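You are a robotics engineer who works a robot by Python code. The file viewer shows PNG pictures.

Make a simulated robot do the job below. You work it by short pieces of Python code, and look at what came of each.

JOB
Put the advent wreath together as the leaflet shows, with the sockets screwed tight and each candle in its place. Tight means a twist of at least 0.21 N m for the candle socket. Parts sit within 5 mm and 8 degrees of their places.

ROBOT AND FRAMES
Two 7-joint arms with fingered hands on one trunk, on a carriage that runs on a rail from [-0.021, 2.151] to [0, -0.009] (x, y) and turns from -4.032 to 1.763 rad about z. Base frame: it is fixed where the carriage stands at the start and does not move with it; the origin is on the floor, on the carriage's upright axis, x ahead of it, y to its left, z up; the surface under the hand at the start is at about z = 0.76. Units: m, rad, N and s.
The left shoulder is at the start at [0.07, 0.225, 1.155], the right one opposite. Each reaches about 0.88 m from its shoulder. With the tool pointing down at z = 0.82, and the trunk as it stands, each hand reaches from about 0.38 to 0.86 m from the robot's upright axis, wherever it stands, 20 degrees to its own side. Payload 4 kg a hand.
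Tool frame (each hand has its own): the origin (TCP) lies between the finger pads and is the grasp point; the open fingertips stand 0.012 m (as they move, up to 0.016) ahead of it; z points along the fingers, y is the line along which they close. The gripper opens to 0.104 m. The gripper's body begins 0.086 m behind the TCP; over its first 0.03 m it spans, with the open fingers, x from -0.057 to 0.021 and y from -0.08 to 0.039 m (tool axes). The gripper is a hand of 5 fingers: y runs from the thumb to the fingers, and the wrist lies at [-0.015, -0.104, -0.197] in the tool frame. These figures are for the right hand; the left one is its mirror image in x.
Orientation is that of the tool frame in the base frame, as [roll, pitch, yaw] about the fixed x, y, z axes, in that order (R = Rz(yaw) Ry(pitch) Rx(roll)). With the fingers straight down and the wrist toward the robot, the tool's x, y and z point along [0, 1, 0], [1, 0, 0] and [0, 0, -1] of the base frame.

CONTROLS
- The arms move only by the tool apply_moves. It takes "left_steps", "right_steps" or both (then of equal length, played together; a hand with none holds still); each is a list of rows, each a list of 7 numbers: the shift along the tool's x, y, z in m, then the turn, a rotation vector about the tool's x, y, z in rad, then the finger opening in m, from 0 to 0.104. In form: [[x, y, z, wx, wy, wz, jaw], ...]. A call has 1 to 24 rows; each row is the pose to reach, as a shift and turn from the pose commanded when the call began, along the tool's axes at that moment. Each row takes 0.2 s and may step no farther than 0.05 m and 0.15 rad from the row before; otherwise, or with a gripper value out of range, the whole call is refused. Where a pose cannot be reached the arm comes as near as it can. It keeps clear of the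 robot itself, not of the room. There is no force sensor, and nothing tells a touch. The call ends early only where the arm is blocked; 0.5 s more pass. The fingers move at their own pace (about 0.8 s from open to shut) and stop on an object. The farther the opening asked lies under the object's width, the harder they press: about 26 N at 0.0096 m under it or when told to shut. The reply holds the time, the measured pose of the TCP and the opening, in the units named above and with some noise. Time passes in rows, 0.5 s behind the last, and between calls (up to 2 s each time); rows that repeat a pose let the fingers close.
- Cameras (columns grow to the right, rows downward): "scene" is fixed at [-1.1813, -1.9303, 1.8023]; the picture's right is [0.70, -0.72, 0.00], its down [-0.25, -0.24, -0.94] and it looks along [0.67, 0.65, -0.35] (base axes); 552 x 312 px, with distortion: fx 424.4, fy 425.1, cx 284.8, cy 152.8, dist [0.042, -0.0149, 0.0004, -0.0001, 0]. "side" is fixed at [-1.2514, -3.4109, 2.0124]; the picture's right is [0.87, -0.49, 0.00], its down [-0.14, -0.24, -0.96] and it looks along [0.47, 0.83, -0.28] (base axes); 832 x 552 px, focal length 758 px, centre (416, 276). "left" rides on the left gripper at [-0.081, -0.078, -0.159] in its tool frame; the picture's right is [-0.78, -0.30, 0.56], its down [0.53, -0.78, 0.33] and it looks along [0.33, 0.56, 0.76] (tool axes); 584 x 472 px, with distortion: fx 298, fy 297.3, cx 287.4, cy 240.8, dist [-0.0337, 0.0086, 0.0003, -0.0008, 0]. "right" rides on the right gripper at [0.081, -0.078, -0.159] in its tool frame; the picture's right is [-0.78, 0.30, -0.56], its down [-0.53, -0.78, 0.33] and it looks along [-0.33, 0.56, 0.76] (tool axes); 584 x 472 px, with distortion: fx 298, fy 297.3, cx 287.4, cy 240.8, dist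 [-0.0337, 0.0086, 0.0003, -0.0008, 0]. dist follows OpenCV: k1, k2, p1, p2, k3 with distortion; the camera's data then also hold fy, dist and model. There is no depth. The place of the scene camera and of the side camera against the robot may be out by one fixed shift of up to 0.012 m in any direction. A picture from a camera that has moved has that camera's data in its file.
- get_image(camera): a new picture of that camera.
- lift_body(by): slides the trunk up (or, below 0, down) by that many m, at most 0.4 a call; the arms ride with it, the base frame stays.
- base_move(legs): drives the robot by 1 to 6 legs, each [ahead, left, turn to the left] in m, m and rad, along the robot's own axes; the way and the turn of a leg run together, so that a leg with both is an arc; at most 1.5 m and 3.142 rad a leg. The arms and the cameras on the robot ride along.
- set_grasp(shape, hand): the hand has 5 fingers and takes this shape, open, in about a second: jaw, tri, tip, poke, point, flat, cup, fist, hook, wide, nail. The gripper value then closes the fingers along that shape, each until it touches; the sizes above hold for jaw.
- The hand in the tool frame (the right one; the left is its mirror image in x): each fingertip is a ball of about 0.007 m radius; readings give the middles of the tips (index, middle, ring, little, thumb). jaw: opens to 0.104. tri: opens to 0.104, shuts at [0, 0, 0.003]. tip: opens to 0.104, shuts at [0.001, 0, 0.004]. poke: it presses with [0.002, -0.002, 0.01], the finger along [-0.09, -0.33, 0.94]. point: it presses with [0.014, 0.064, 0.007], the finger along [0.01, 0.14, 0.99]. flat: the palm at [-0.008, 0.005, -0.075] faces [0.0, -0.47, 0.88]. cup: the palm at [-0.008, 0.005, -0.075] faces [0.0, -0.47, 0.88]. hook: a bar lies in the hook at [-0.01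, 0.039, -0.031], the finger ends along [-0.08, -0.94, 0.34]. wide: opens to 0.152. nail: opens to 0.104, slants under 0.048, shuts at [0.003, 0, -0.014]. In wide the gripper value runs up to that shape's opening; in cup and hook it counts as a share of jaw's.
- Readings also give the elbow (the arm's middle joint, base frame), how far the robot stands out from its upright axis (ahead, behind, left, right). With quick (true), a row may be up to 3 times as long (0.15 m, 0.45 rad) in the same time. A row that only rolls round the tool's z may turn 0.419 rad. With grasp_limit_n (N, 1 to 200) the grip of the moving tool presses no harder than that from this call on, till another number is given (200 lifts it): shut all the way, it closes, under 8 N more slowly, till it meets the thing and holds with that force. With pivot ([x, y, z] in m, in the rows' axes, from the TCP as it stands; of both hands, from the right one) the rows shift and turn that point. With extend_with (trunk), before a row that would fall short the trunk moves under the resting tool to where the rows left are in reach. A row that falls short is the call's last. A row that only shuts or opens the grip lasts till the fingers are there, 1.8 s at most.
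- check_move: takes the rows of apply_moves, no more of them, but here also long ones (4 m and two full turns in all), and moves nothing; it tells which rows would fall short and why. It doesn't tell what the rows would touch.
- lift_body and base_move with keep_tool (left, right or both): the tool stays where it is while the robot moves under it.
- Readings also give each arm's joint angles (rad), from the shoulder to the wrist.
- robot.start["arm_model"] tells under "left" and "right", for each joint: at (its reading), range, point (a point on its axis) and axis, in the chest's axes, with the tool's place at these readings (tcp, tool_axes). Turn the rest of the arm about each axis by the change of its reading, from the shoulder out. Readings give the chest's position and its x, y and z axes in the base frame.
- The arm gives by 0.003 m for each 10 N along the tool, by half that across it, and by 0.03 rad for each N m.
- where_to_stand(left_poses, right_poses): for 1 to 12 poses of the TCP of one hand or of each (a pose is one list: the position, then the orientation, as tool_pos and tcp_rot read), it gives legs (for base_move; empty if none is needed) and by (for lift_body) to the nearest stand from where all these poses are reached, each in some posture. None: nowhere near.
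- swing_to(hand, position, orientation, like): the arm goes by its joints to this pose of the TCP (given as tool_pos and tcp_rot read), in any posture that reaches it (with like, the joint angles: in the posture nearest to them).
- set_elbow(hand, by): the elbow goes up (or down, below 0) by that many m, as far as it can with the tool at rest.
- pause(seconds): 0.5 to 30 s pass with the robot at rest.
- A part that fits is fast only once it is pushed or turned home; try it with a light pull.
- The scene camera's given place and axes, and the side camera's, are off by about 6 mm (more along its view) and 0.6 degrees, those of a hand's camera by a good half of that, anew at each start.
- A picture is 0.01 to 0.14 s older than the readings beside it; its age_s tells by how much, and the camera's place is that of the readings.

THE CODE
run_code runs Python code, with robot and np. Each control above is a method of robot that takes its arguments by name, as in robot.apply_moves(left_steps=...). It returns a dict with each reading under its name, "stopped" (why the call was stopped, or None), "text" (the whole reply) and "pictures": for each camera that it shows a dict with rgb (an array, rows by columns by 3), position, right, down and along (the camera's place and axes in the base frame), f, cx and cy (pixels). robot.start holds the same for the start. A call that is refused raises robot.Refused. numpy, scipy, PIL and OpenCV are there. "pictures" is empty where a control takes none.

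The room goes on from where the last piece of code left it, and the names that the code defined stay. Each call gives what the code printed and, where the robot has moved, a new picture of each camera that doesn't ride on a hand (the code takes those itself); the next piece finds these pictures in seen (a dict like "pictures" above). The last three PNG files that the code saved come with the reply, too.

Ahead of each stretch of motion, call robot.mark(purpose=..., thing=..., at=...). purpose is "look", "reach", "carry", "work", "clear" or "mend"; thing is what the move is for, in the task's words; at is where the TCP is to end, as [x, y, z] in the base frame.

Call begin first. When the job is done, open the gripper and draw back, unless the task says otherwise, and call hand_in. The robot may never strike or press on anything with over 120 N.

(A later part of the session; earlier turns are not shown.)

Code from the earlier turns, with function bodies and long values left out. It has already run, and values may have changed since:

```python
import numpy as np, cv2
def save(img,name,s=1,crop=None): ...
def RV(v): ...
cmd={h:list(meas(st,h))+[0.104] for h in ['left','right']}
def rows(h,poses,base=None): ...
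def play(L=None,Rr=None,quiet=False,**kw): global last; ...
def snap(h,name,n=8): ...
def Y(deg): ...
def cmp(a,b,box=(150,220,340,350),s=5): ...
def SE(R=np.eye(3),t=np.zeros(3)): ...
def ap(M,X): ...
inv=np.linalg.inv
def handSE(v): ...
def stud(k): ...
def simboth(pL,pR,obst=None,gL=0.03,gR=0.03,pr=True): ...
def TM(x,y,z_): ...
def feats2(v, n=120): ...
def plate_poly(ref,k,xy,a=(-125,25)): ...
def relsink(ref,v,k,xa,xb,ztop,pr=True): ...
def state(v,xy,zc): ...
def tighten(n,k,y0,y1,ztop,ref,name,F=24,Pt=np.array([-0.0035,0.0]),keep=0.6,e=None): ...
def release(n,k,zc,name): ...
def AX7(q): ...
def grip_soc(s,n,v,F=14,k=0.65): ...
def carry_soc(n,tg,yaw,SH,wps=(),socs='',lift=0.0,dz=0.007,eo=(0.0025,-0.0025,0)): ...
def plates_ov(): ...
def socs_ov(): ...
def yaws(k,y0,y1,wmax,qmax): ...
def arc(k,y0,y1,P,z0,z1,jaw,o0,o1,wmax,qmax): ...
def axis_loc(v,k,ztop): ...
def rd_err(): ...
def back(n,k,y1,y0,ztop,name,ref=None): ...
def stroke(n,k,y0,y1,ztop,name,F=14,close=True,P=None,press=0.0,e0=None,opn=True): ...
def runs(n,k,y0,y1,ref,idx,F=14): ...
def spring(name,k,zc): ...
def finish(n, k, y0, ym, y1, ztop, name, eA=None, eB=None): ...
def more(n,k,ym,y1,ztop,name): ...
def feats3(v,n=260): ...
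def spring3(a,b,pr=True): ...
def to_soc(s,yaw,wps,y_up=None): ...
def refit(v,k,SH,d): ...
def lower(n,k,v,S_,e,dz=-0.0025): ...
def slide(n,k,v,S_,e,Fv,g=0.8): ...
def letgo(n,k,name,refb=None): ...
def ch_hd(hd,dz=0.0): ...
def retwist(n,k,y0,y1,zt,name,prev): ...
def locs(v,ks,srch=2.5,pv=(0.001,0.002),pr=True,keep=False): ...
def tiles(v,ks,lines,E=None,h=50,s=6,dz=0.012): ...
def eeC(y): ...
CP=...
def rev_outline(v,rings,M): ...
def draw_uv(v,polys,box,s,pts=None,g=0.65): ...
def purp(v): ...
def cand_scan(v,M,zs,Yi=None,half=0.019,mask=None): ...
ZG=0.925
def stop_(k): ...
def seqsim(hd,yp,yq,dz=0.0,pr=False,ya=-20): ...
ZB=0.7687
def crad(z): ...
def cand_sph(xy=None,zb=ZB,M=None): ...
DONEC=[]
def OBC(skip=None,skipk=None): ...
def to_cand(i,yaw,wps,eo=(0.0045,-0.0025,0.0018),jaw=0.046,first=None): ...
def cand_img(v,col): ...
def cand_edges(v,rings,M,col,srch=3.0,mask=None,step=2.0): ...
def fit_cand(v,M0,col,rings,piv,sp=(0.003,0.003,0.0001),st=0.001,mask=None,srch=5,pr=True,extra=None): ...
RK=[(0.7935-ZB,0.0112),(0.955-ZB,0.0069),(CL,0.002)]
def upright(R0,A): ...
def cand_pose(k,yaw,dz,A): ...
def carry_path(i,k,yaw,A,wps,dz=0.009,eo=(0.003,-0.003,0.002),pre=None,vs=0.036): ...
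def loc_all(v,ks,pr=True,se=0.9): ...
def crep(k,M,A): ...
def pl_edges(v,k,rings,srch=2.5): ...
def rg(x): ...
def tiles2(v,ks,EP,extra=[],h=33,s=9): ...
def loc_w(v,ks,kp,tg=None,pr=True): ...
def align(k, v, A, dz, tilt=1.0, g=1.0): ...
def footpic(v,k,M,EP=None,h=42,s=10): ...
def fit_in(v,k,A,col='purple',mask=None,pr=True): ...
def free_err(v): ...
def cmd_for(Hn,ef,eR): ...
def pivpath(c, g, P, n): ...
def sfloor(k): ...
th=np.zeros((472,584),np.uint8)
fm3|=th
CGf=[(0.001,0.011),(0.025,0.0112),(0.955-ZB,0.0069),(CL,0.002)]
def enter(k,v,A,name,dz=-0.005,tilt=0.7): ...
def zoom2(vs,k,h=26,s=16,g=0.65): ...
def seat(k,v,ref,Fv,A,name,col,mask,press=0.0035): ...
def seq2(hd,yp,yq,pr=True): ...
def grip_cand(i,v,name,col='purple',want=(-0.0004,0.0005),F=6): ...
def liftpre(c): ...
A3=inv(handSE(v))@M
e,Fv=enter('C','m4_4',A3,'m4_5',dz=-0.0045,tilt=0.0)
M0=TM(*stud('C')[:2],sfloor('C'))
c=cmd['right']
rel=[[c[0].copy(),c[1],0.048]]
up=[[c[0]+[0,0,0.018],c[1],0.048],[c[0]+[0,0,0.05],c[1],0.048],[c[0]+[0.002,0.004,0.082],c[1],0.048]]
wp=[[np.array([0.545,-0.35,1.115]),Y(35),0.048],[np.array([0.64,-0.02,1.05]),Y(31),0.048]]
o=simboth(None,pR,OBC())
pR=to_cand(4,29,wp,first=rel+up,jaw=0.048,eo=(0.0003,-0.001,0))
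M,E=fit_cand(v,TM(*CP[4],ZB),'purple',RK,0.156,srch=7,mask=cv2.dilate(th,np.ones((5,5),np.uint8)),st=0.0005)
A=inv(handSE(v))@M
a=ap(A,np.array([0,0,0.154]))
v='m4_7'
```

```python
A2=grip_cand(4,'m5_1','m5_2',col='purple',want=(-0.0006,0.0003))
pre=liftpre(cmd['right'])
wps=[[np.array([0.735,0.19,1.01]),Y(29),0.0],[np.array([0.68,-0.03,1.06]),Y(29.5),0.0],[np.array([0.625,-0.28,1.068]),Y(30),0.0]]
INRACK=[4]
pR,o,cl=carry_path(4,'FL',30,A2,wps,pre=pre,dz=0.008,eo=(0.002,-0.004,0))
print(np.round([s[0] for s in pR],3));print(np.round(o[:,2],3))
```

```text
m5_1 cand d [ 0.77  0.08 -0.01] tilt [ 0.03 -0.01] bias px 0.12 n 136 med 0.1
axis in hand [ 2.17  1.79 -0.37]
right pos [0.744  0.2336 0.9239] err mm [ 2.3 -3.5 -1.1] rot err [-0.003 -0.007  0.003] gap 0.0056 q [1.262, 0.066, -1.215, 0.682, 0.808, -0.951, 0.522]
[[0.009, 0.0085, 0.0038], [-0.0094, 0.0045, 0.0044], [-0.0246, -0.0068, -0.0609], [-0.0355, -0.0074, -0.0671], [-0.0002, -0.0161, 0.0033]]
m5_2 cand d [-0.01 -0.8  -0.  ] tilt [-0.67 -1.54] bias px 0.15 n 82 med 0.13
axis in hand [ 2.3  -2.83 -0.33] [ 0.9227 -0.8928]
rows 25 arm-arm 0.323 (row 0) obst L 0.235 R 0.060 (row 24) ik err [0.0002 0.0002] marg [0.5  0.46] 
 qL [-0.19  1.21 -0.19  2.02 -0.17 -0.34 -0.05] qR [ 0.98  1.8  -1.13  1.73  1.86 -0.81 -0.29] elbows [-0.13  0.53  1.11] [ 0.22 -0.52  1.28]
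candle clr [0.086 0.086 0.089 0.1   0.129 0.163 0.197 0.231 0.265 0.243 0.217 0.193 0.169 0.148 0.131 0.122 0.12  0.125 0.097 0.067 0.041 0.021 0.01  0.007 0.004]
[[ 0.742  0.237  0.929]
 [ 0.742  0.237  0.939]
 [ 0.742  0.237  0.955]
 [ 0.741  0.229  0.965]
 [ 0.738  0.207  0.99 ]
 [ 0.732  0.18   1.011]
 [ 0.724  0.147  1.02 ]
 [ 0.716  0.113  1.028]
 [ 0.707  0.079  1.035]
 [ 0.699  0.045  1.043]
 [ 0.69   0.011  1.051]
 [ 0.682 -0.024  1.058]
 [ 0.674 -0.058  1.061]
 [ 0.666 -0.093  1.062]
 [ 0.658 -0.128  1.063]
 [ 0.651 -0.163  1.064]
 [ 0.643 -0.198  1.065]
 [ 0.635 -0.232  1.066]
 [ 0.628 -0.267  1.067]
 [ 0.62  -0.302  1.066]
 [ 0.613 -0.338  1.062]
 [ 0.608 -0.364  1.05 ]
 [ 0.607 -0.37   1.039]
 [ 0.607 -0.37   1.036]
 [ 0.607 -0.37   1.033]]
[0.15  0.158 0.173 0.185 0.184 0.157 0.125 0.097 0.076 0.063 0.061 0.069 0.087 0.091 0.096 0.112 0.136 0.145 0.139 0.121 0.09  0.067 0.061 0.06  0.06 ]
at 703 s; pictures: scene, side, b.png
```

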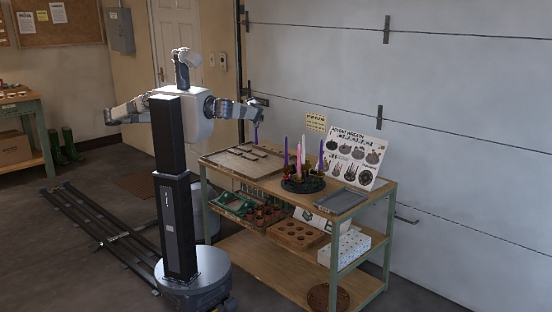

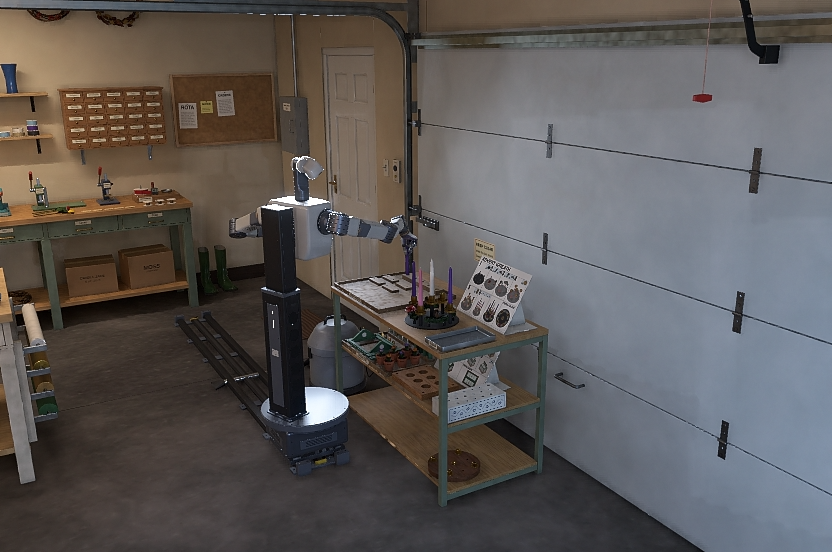

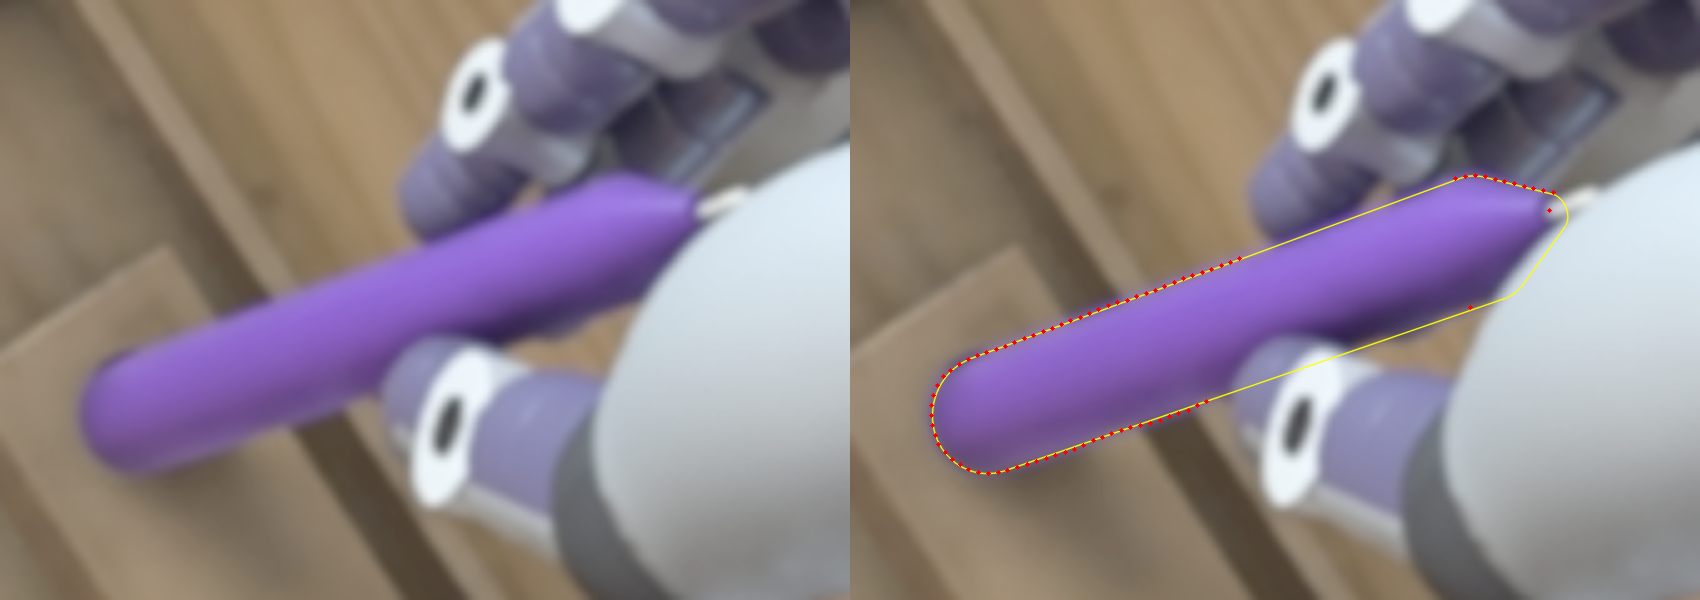

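```python
robot.mark(purpose='carry',thing='last purple candle to the far-left socket',at=np.r_[stud('FL')[:2],sfloor('FL')+0.155].round(3).tolist())
c=robot.check_move(right_steps=rows('right',pR[1:]));print(c['text'][:24])
assert 'every row is in reach' in c['text']
r=play(Rr=pR[:3]);t=np.array(r['right_fingertips']);print(t)
INRACK.remove(4)
ok=t[0,1]-t[4,1]>0.018
if ok:
    r=play(Rr=pR[3:]);print(r['right_fingertips'])
snap('right','m5_3',14)
save(draw_uv('m5_3',[rev_outline('m5_3',CGf,handSE('m5_3')@A2)],(130,220,370,400),5),'b.png')
```

```text
every row is in reach
ri
right pos [0.7438 0.2344 0.9529] err mm [ 1.6 -2.7 -2.1] rot err [-0.003 -0.007  0.003] gap 0.0058 q [1.307, 0.087, -1.236, 0.726, 0.845, -0.997, 0.538]
[[ 0.0097  0.0094  0.0038]
 [-0.0077  0.0048  0.0035]
 [-0.0255 -0.0043 -0.065 ]
 [-0.0367 -0.0061 -0.069 ]
 [-0.0002 -0.0161  0.0033]]
right pos [ 0.608  -0.3742  1.0327] err mm [ 1.5 -4.6  0.1] rot err [-0.01  -0.007  0.004] gap 0.0063 q [1.038, 1.798, -1.169, 1.73, 1.847, -0.822, -0.298]
[[0.0092, 0.0092, 0.0046], [-0.0077, 0.0048, 0.0035], [-0.0255, -0.0043, -0.065], [-0.0361, -0.0063, -0.0692], [-0.0002, -0.0161, 0.0033]]
at 710 s; pictures: scene, side, b.png
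```

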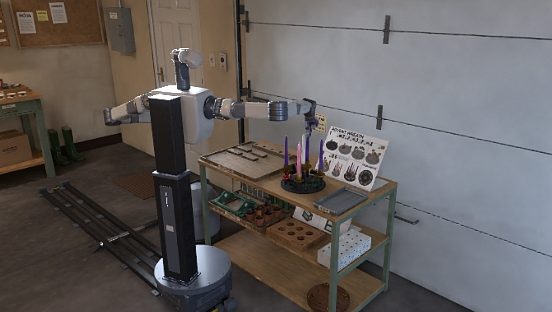

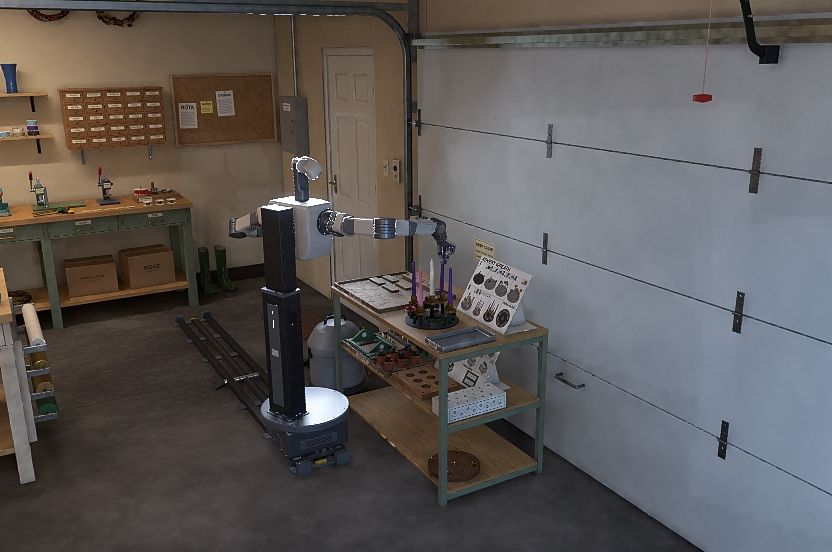

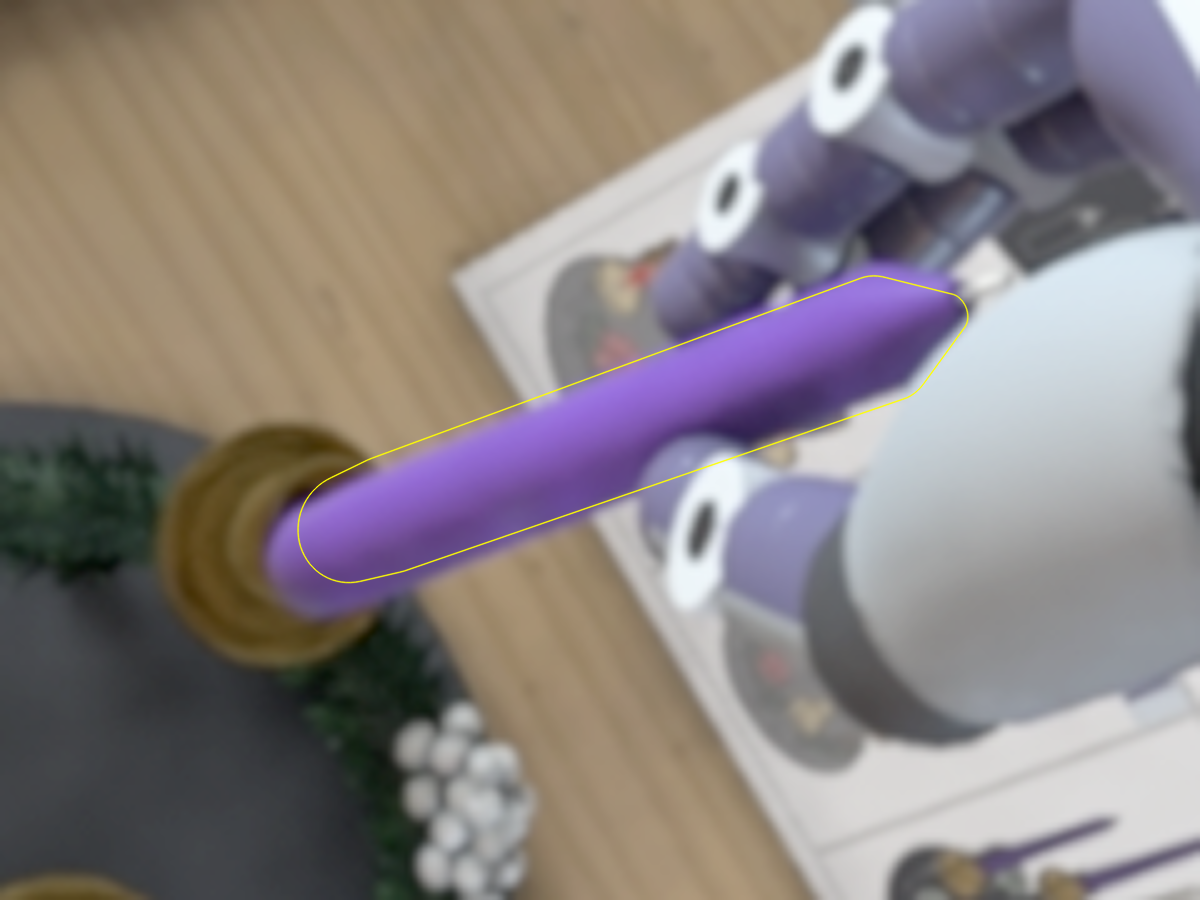

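```python
v='m5_3';k='FL'
E0,EP=loc_w(v,[],['C','FL','NL','NR','FR'],k)
g=np.array([0,0,0.154]);Hn=handSE(v)
Rg=RV([np.radians(3.5),np.radians(0.7),0]);Ai=SE(np.eye(3),ap(A2,g))@SE(Rg)@SE(np.eye(3),-ap(A2,g))@A2
M,E=fit_cand(v,Hn@Ai,'purple',CGf,0.15,sp=(0.001,0.001,0.0005),st=0.06,mask=fm3,srch=5)
A=inv(handSE(v))@M;crep(k,M,A)
save(draw_uv(v,[rev_outline(v,CGf,M)],(160,240,350,370),8,E),'b.png');save(footpic(v,k,M,EP),'c.png')
```

```text
m5_3 dv [-0.7  -0.09 -0.6  -0.46 -0.79  0.57] {} plates {'C': (60, 0.2), 'FL': (42, 0.28), 'NL': (58, 0.33), 'FR': (31, 1.44)}
m5_3 cand d [-0.16  0.28 -0.17] tilt [ 0.35 -0.26] bias px 0.05 n 99 med 0.2
grip pt [ 2.61 -2.79 -2.16] tilt in hand [0.05 2.21] | world tilt [2.75 1.31] foot from mouth [-8.93 -3.3   8.4 ]
at 710 s; pictures: b.png, c.png
```

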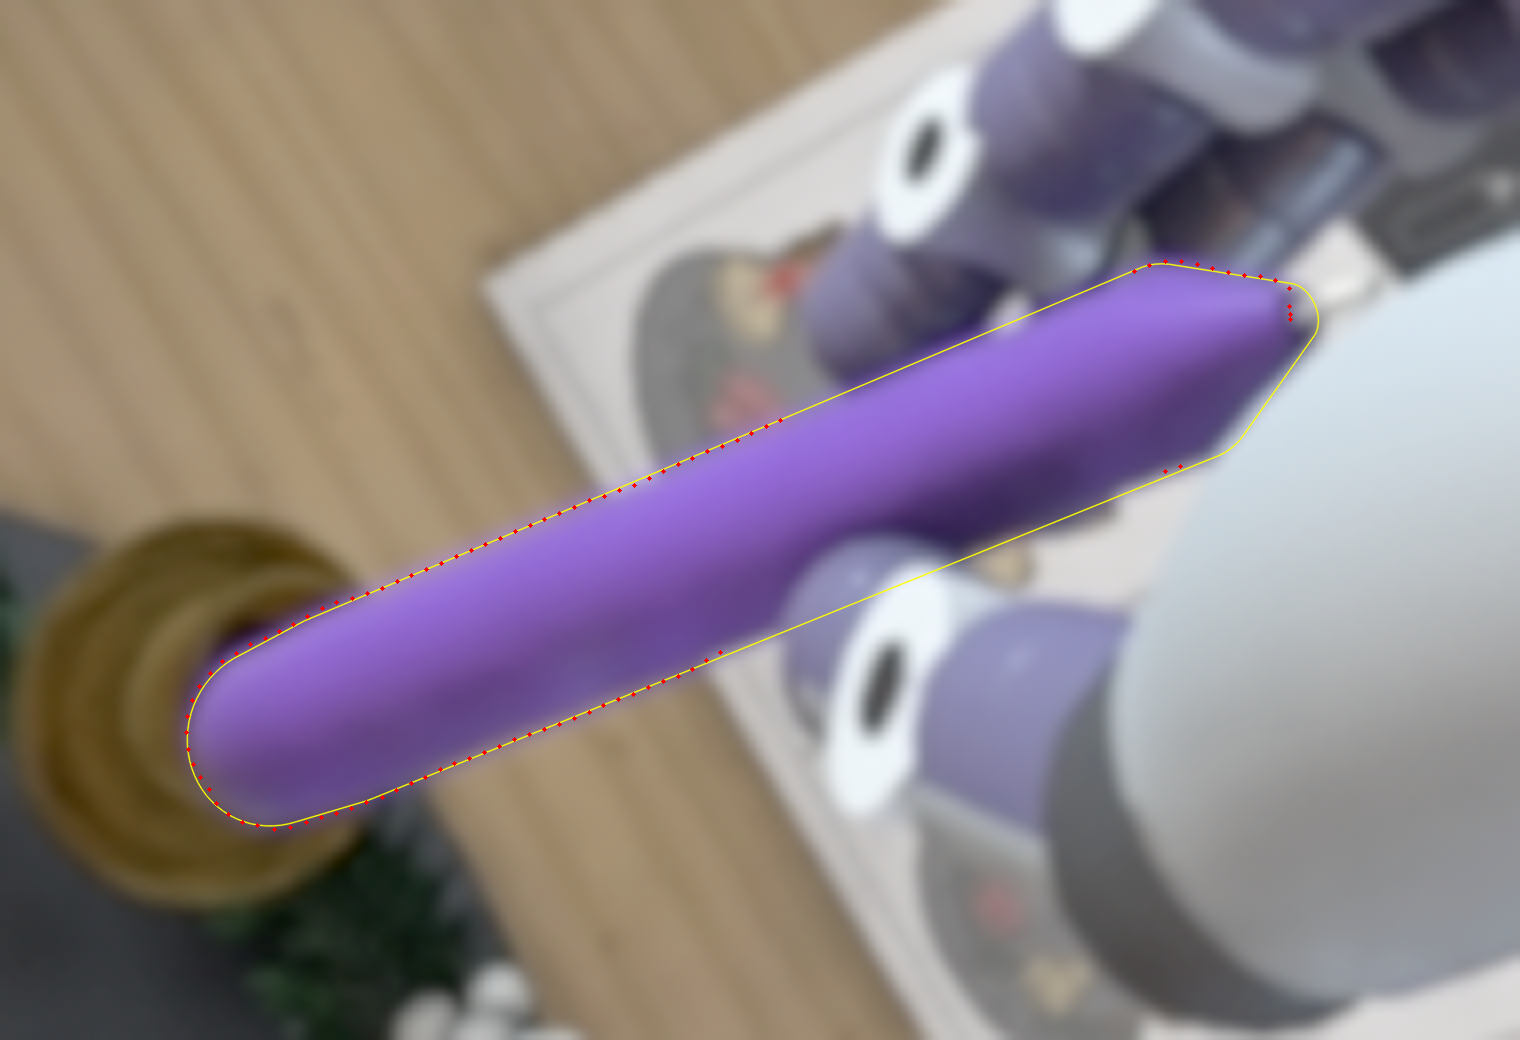

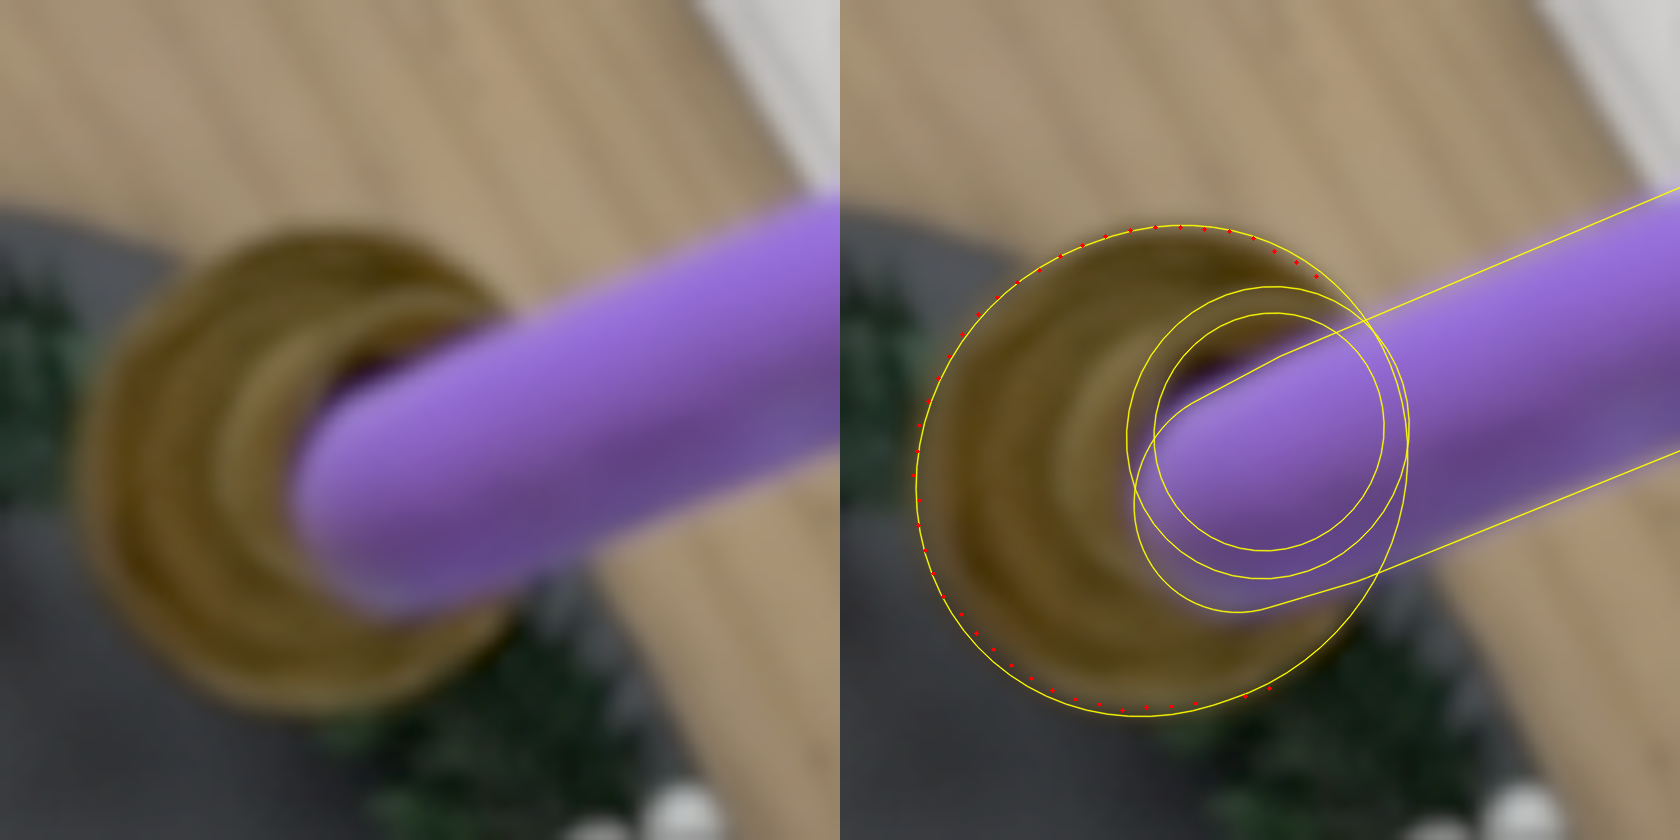

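```python
c=cmd['right'];g1=align(k,v,A,0.003,tilt=0.75)
r=play(Rr=pivpath(c,g1,A[:3,3],4));print(r['right_fingertips']);snap('right','m5_4',16)
v='m5_4';E0,EP=loc_w(v,[],['C','FL','NL','NR'],k)
M,E=fit_cand(v,handSE(v)@A,'purple',CGf,0.15,sp=(0.0006,0.0006,0.0004),st=0.06,mask=fm3,srch=5)
A3=inv(handSE(v))@M;crep(k,M,A3)
save(draw_uv(v,[rev_outline(v,CGf,M)],(160,240,350,370),8,E),'b.png');save(footpic(v,k,M,EP),'c.png')
```

```text
right pos [ 0.6108 -0.3721  1.0268] err mm [ 0.9 -3.1 -0.7] rot err [-0.004 -0.006  0.003] gap 0.0063 q [1.04, 1.805, -1.203, 1.731, 1.876, -0.754, -0.328]
[[0.0092, 0.0092, 0.0046], [-0.0077, 0.0048, 0.0035], [-0.0255, -0.0043, -0.065], [-0.0361, -0.0063, -0.0692], [-0.0002, -0.0161, 0.0033]]
m5_4 dv [-0.36  0.22 -0.44 -4.03 -0.52  0.81] {} plates {'C': (52, 0.14), 'FL': (43, 0.31), 'NL': (48, 0.23)}
m5_4 cand d [-0.2   0.21 -0.17] tilt [-0.02  0.49] bias px -0.10 n 103 med 0.19
grip pt [ 2.86 -2.82 -1.99] tilt in hand [-0.17  2.64] | world tilt [1.27 0.12] foot from mouth [-1.53  1.2   3.37]
at 711 s; pictures: scene, side, b.png, c.png
```

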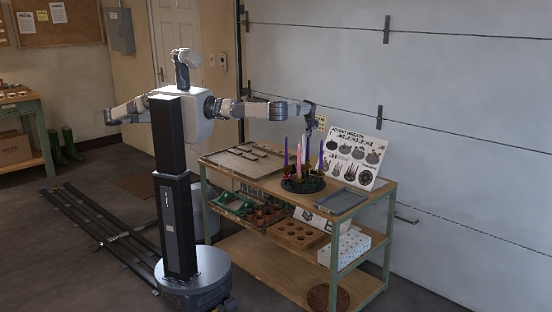

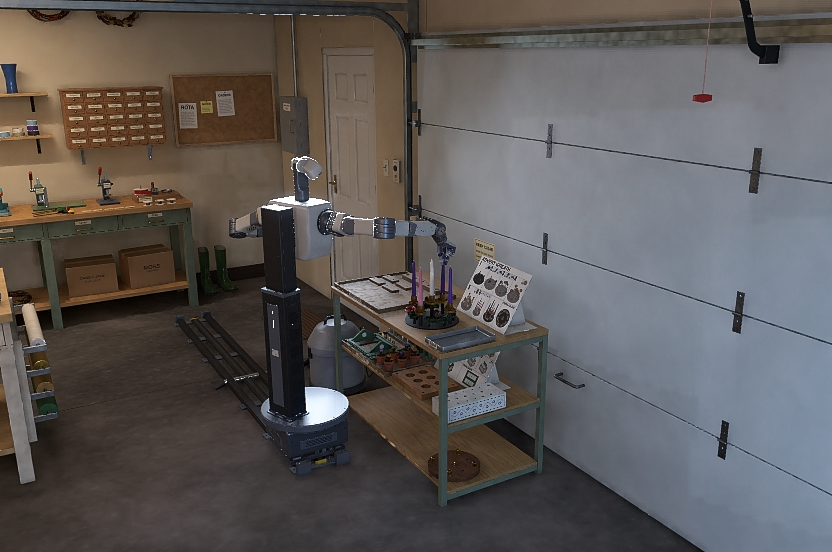

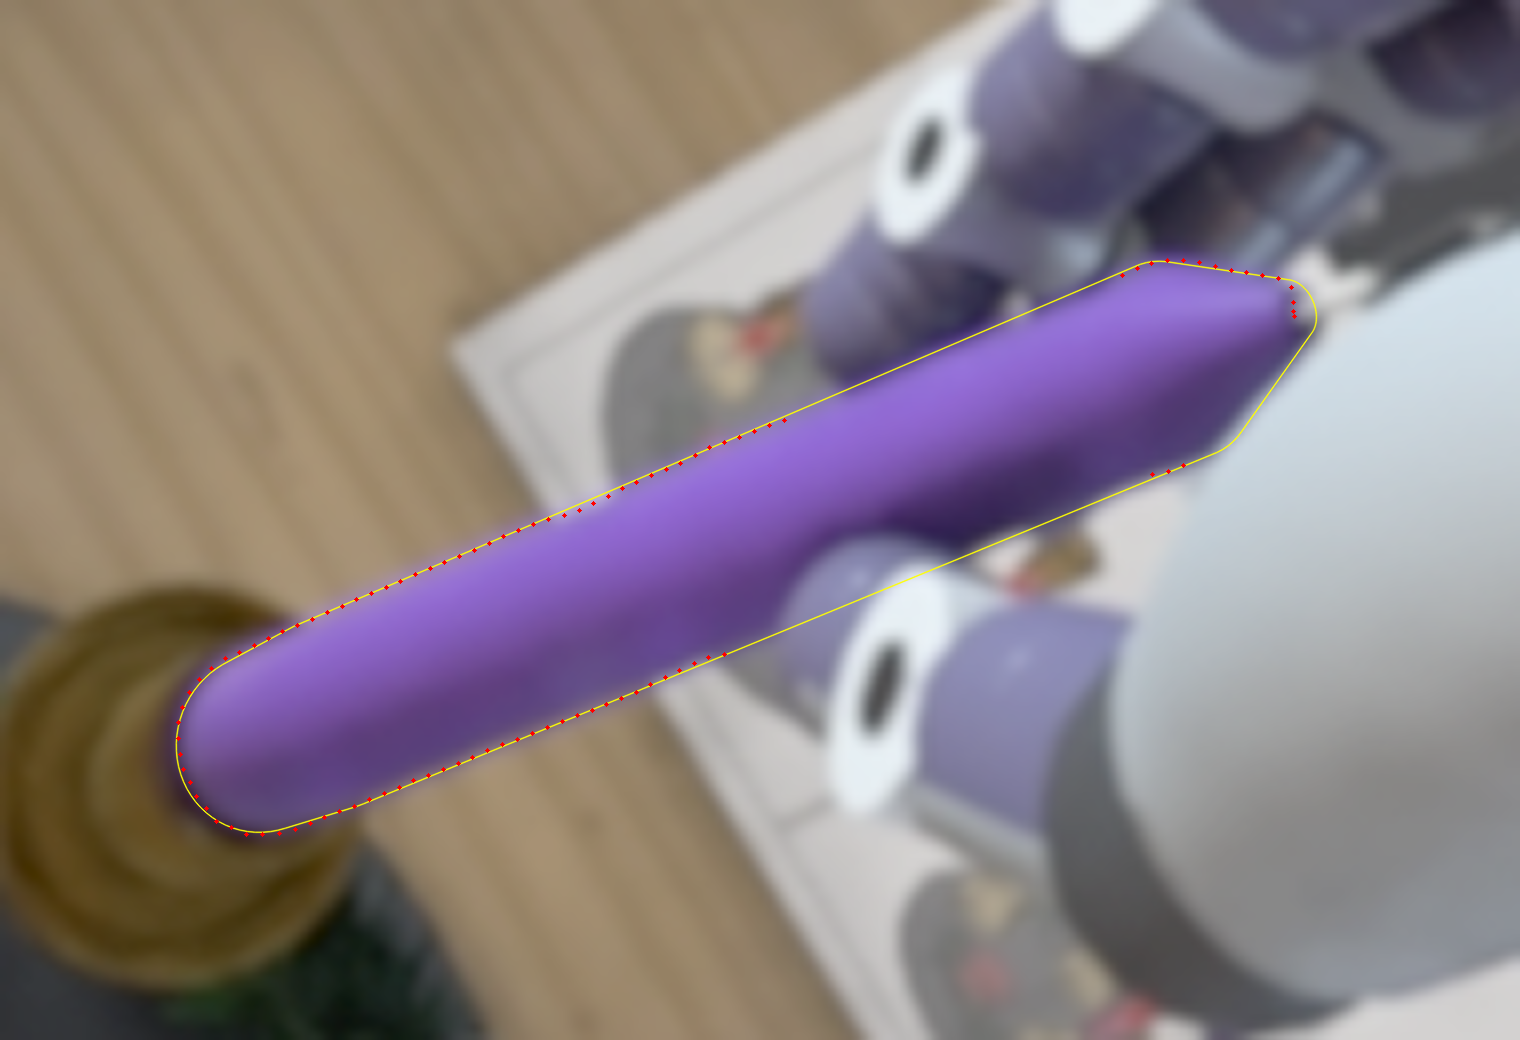

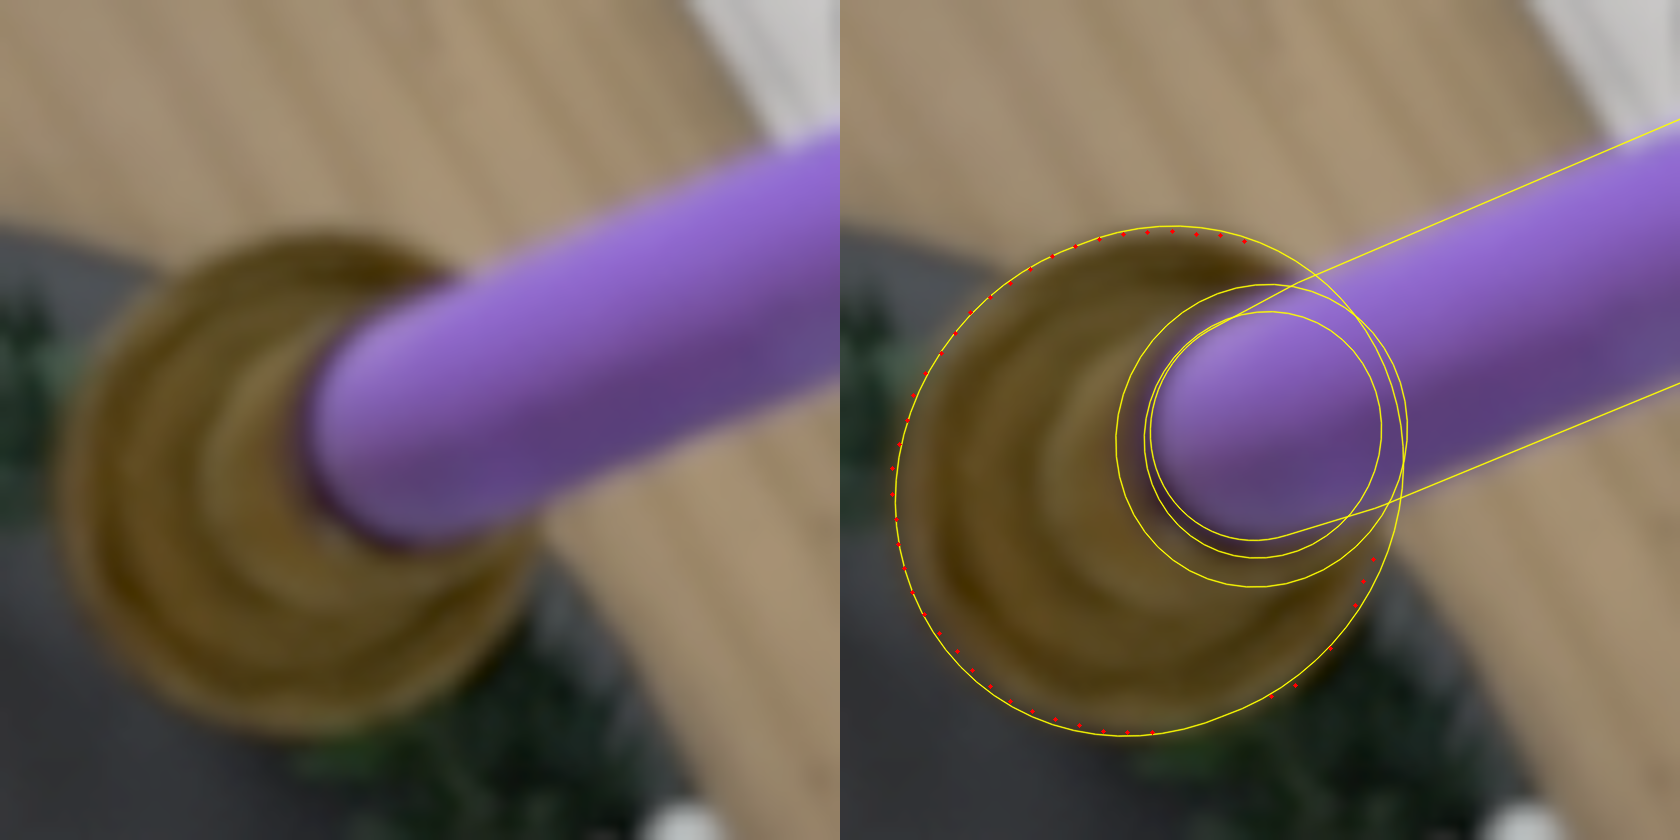

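```python
Ab=A3.copy();Ab[:3,3]+=handSE(v)[:3,:3].T@np.array([0,-0.0006,0])
e,Fv=enter('FL','m5_4',Ab,'m5_5',dz=-0.0045,tilt=0.0)
crep('FL',handSE('m5_5')@A3,A3)
```

```text
right pos [ 0.6124 -0.3732  1.0205] err mm [ 1.  -3.6  0.9] rot err [-0.004 -0.006  0.003] gap 0.0062 q [1.033, 1.798, -1.215, 1.724, 1.88, -0.738, -0.339]
[[0.0092, 0.0092, 0.0046], [-0.0077, 0.0048, 0.0035], [-0.025, -0.0051, -0.0634], [-0.0361, -0.0063, -0.0692], [-0.0002, -0.0161, 0.0033]]
m5_5 n 52 d [-0.12 -0.47 -0.16  0.22  0.11 -0.24] med res 0.1
err [ 0.4 -3.5  1.8] before [ 0.9 -3.6  0.9]
grip pt [ 2.34 -3.12 -2.  ] tilt in hand [-0.17  2.64] | world tilt [1.31 0.12] foot from mouth [-0.52  0.09 -3.58]
grip pt [ 2.86 -2.82 -1.99] tilt in hand [-0.17  2.64] | world tilt [1.31 0.12] foot from mouth [-0.52  0.69 -3.58]
at 712 s; pictures: scene, side, b.png, c.png
```

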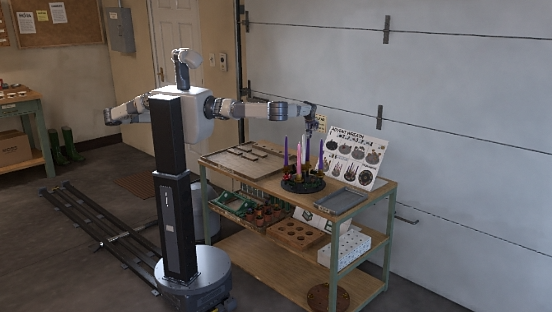

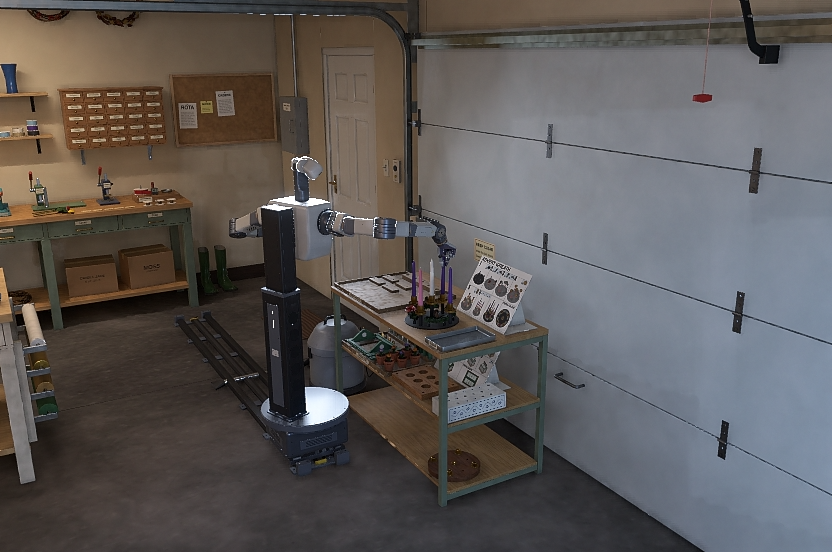

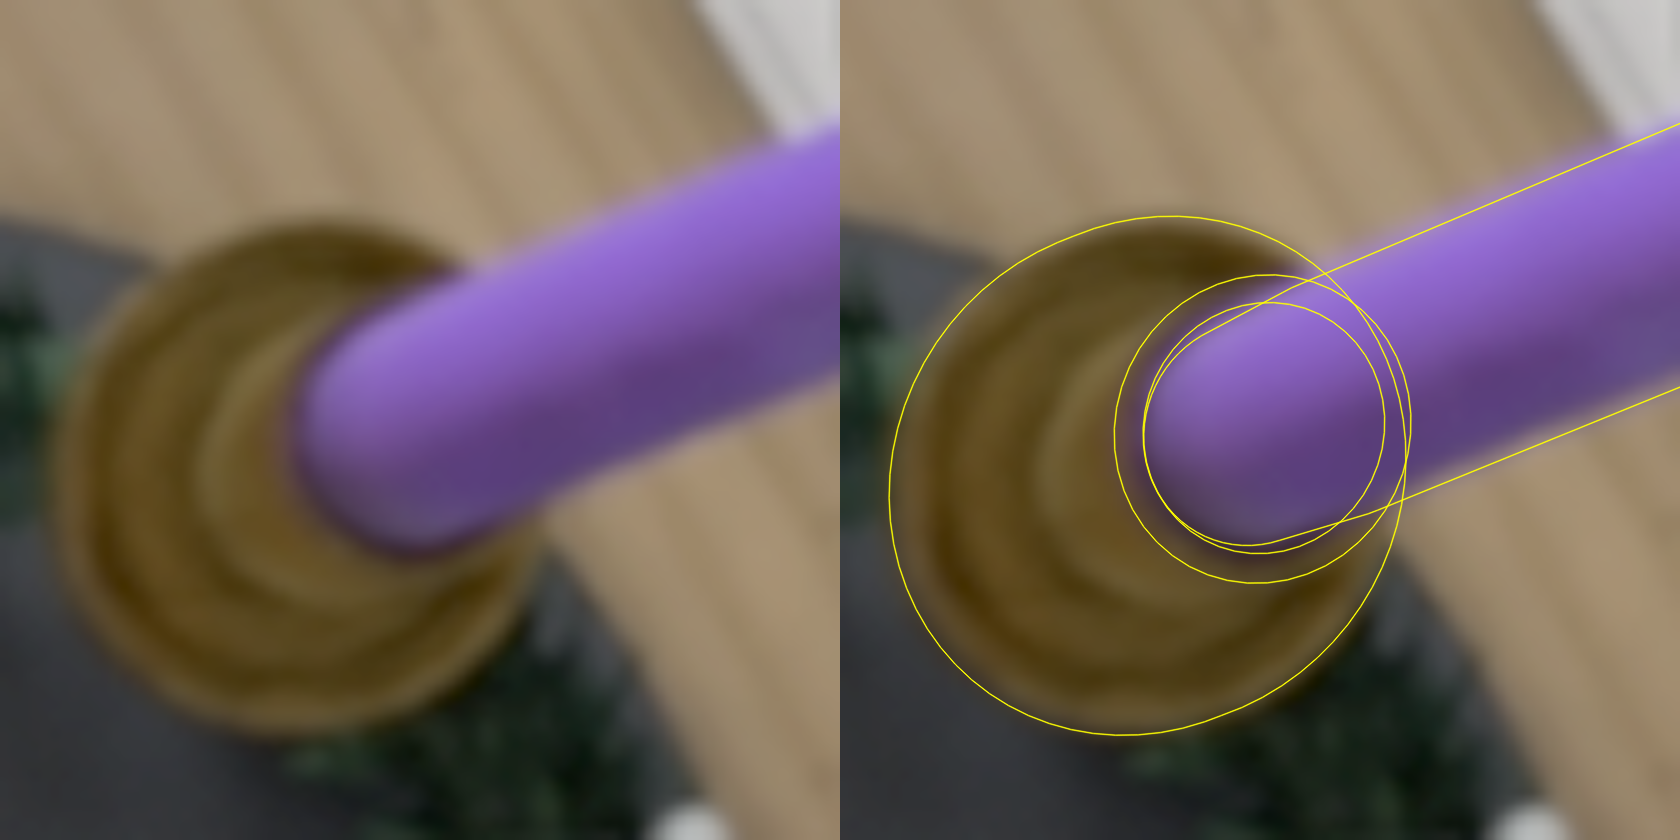

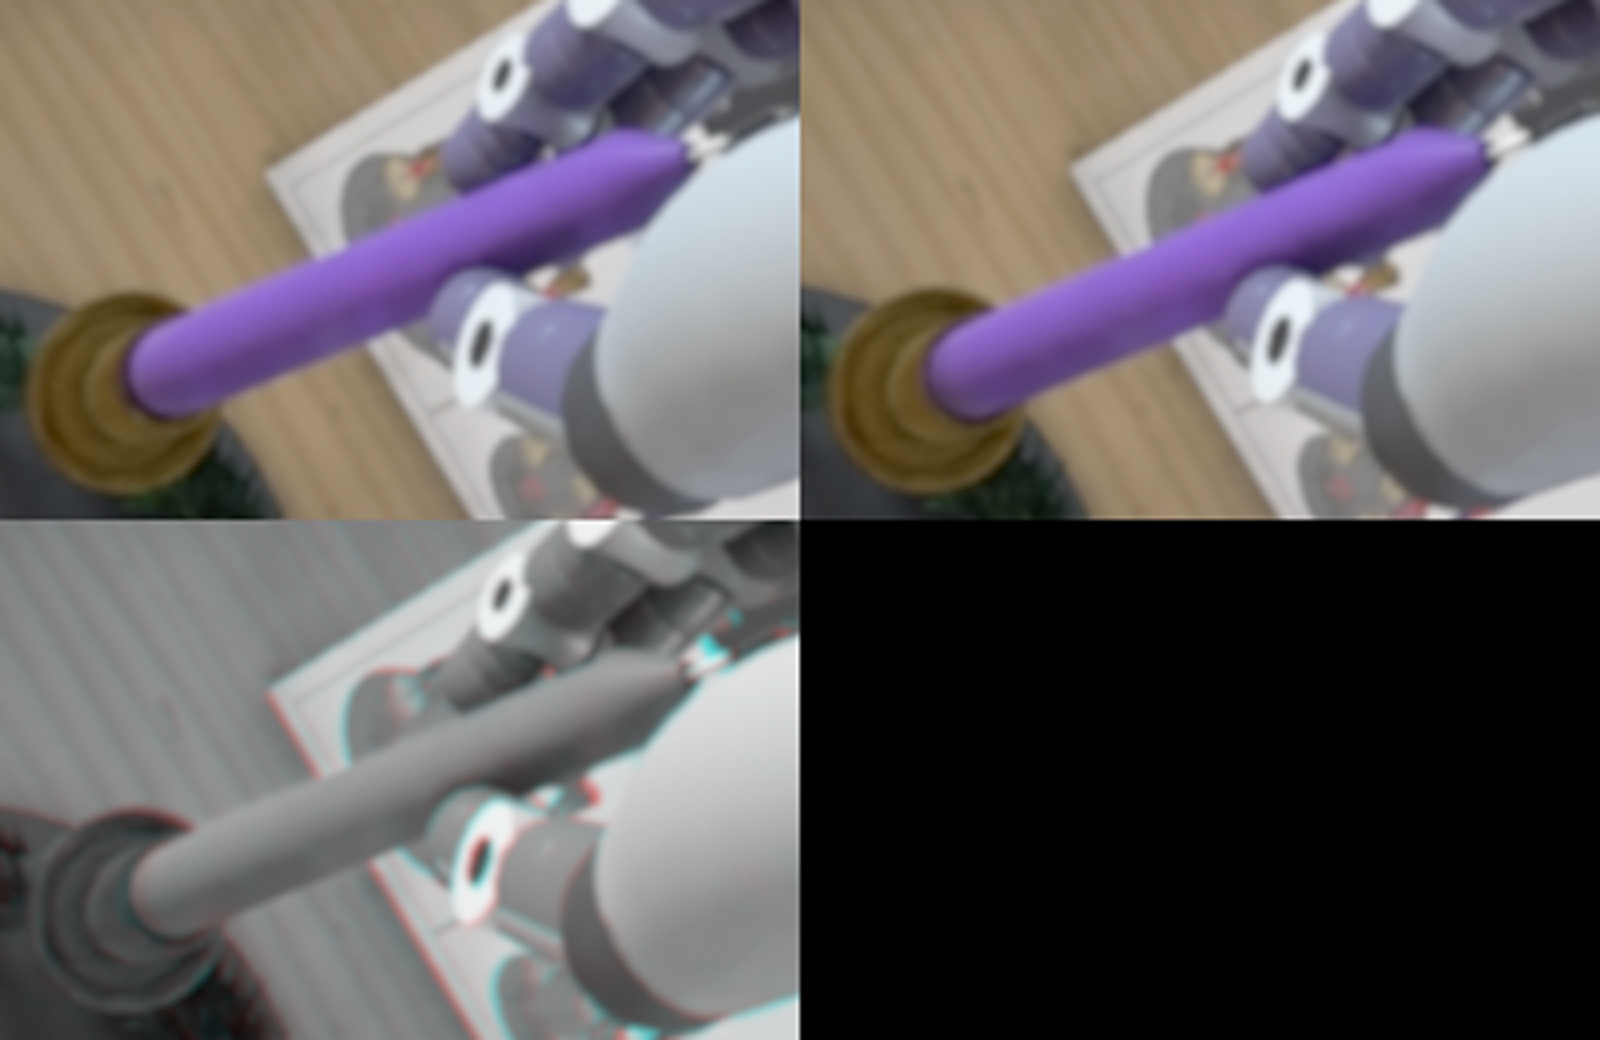

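```python
v='m5_5'
M,E=fit_cand(v,handSE(v)@A3,'purple',CGf,0.15,sp=(0.0005,0.0005,0.003),st=0.06,mask=fm3,srch=4);crep(k,M,inv(handSE(v))@M)
M,E=fit_cand('m5_4',handSE('m5_4')@A3,'purple',CGf,0.15,sp=(0.0005,0.0005,0.003),st=0.06,mask=fm3,srch=4);crep(k,M,inv(handSE('m5_4'))@M)
save(cmp('m5_4','m5_5',(280,255,345,310),12),'b.png');save(cmp('m5_4','m5_5',(165,305,230,360),12),'c.png')
```

```text
m5_5 cand d [ 0.2   0.19 -0.83] tilt [-0.15  0.28] bias px -0.09 n 104 med 0.25
grip pt [ 2.94 -2.56 -1.15] tilt in hand [-0.17  2.96] | world tilt [1.59 0.28] foot from mouth [-1.07  0.47 -4.39]
m5_4 cand d [ 0.11 -0.04 -0.14] tilt [0.01 0.03] bias px -0.08 n 102 med 0.2
grip pt [ 2.77 -2.75 -1.85] tilt in hand [-0.19  2.66] | world tilt [1.3  0.11] foot from mouth [-1.49  1.19  3.23]
at 712 s; pictures: b.png, c.png
```

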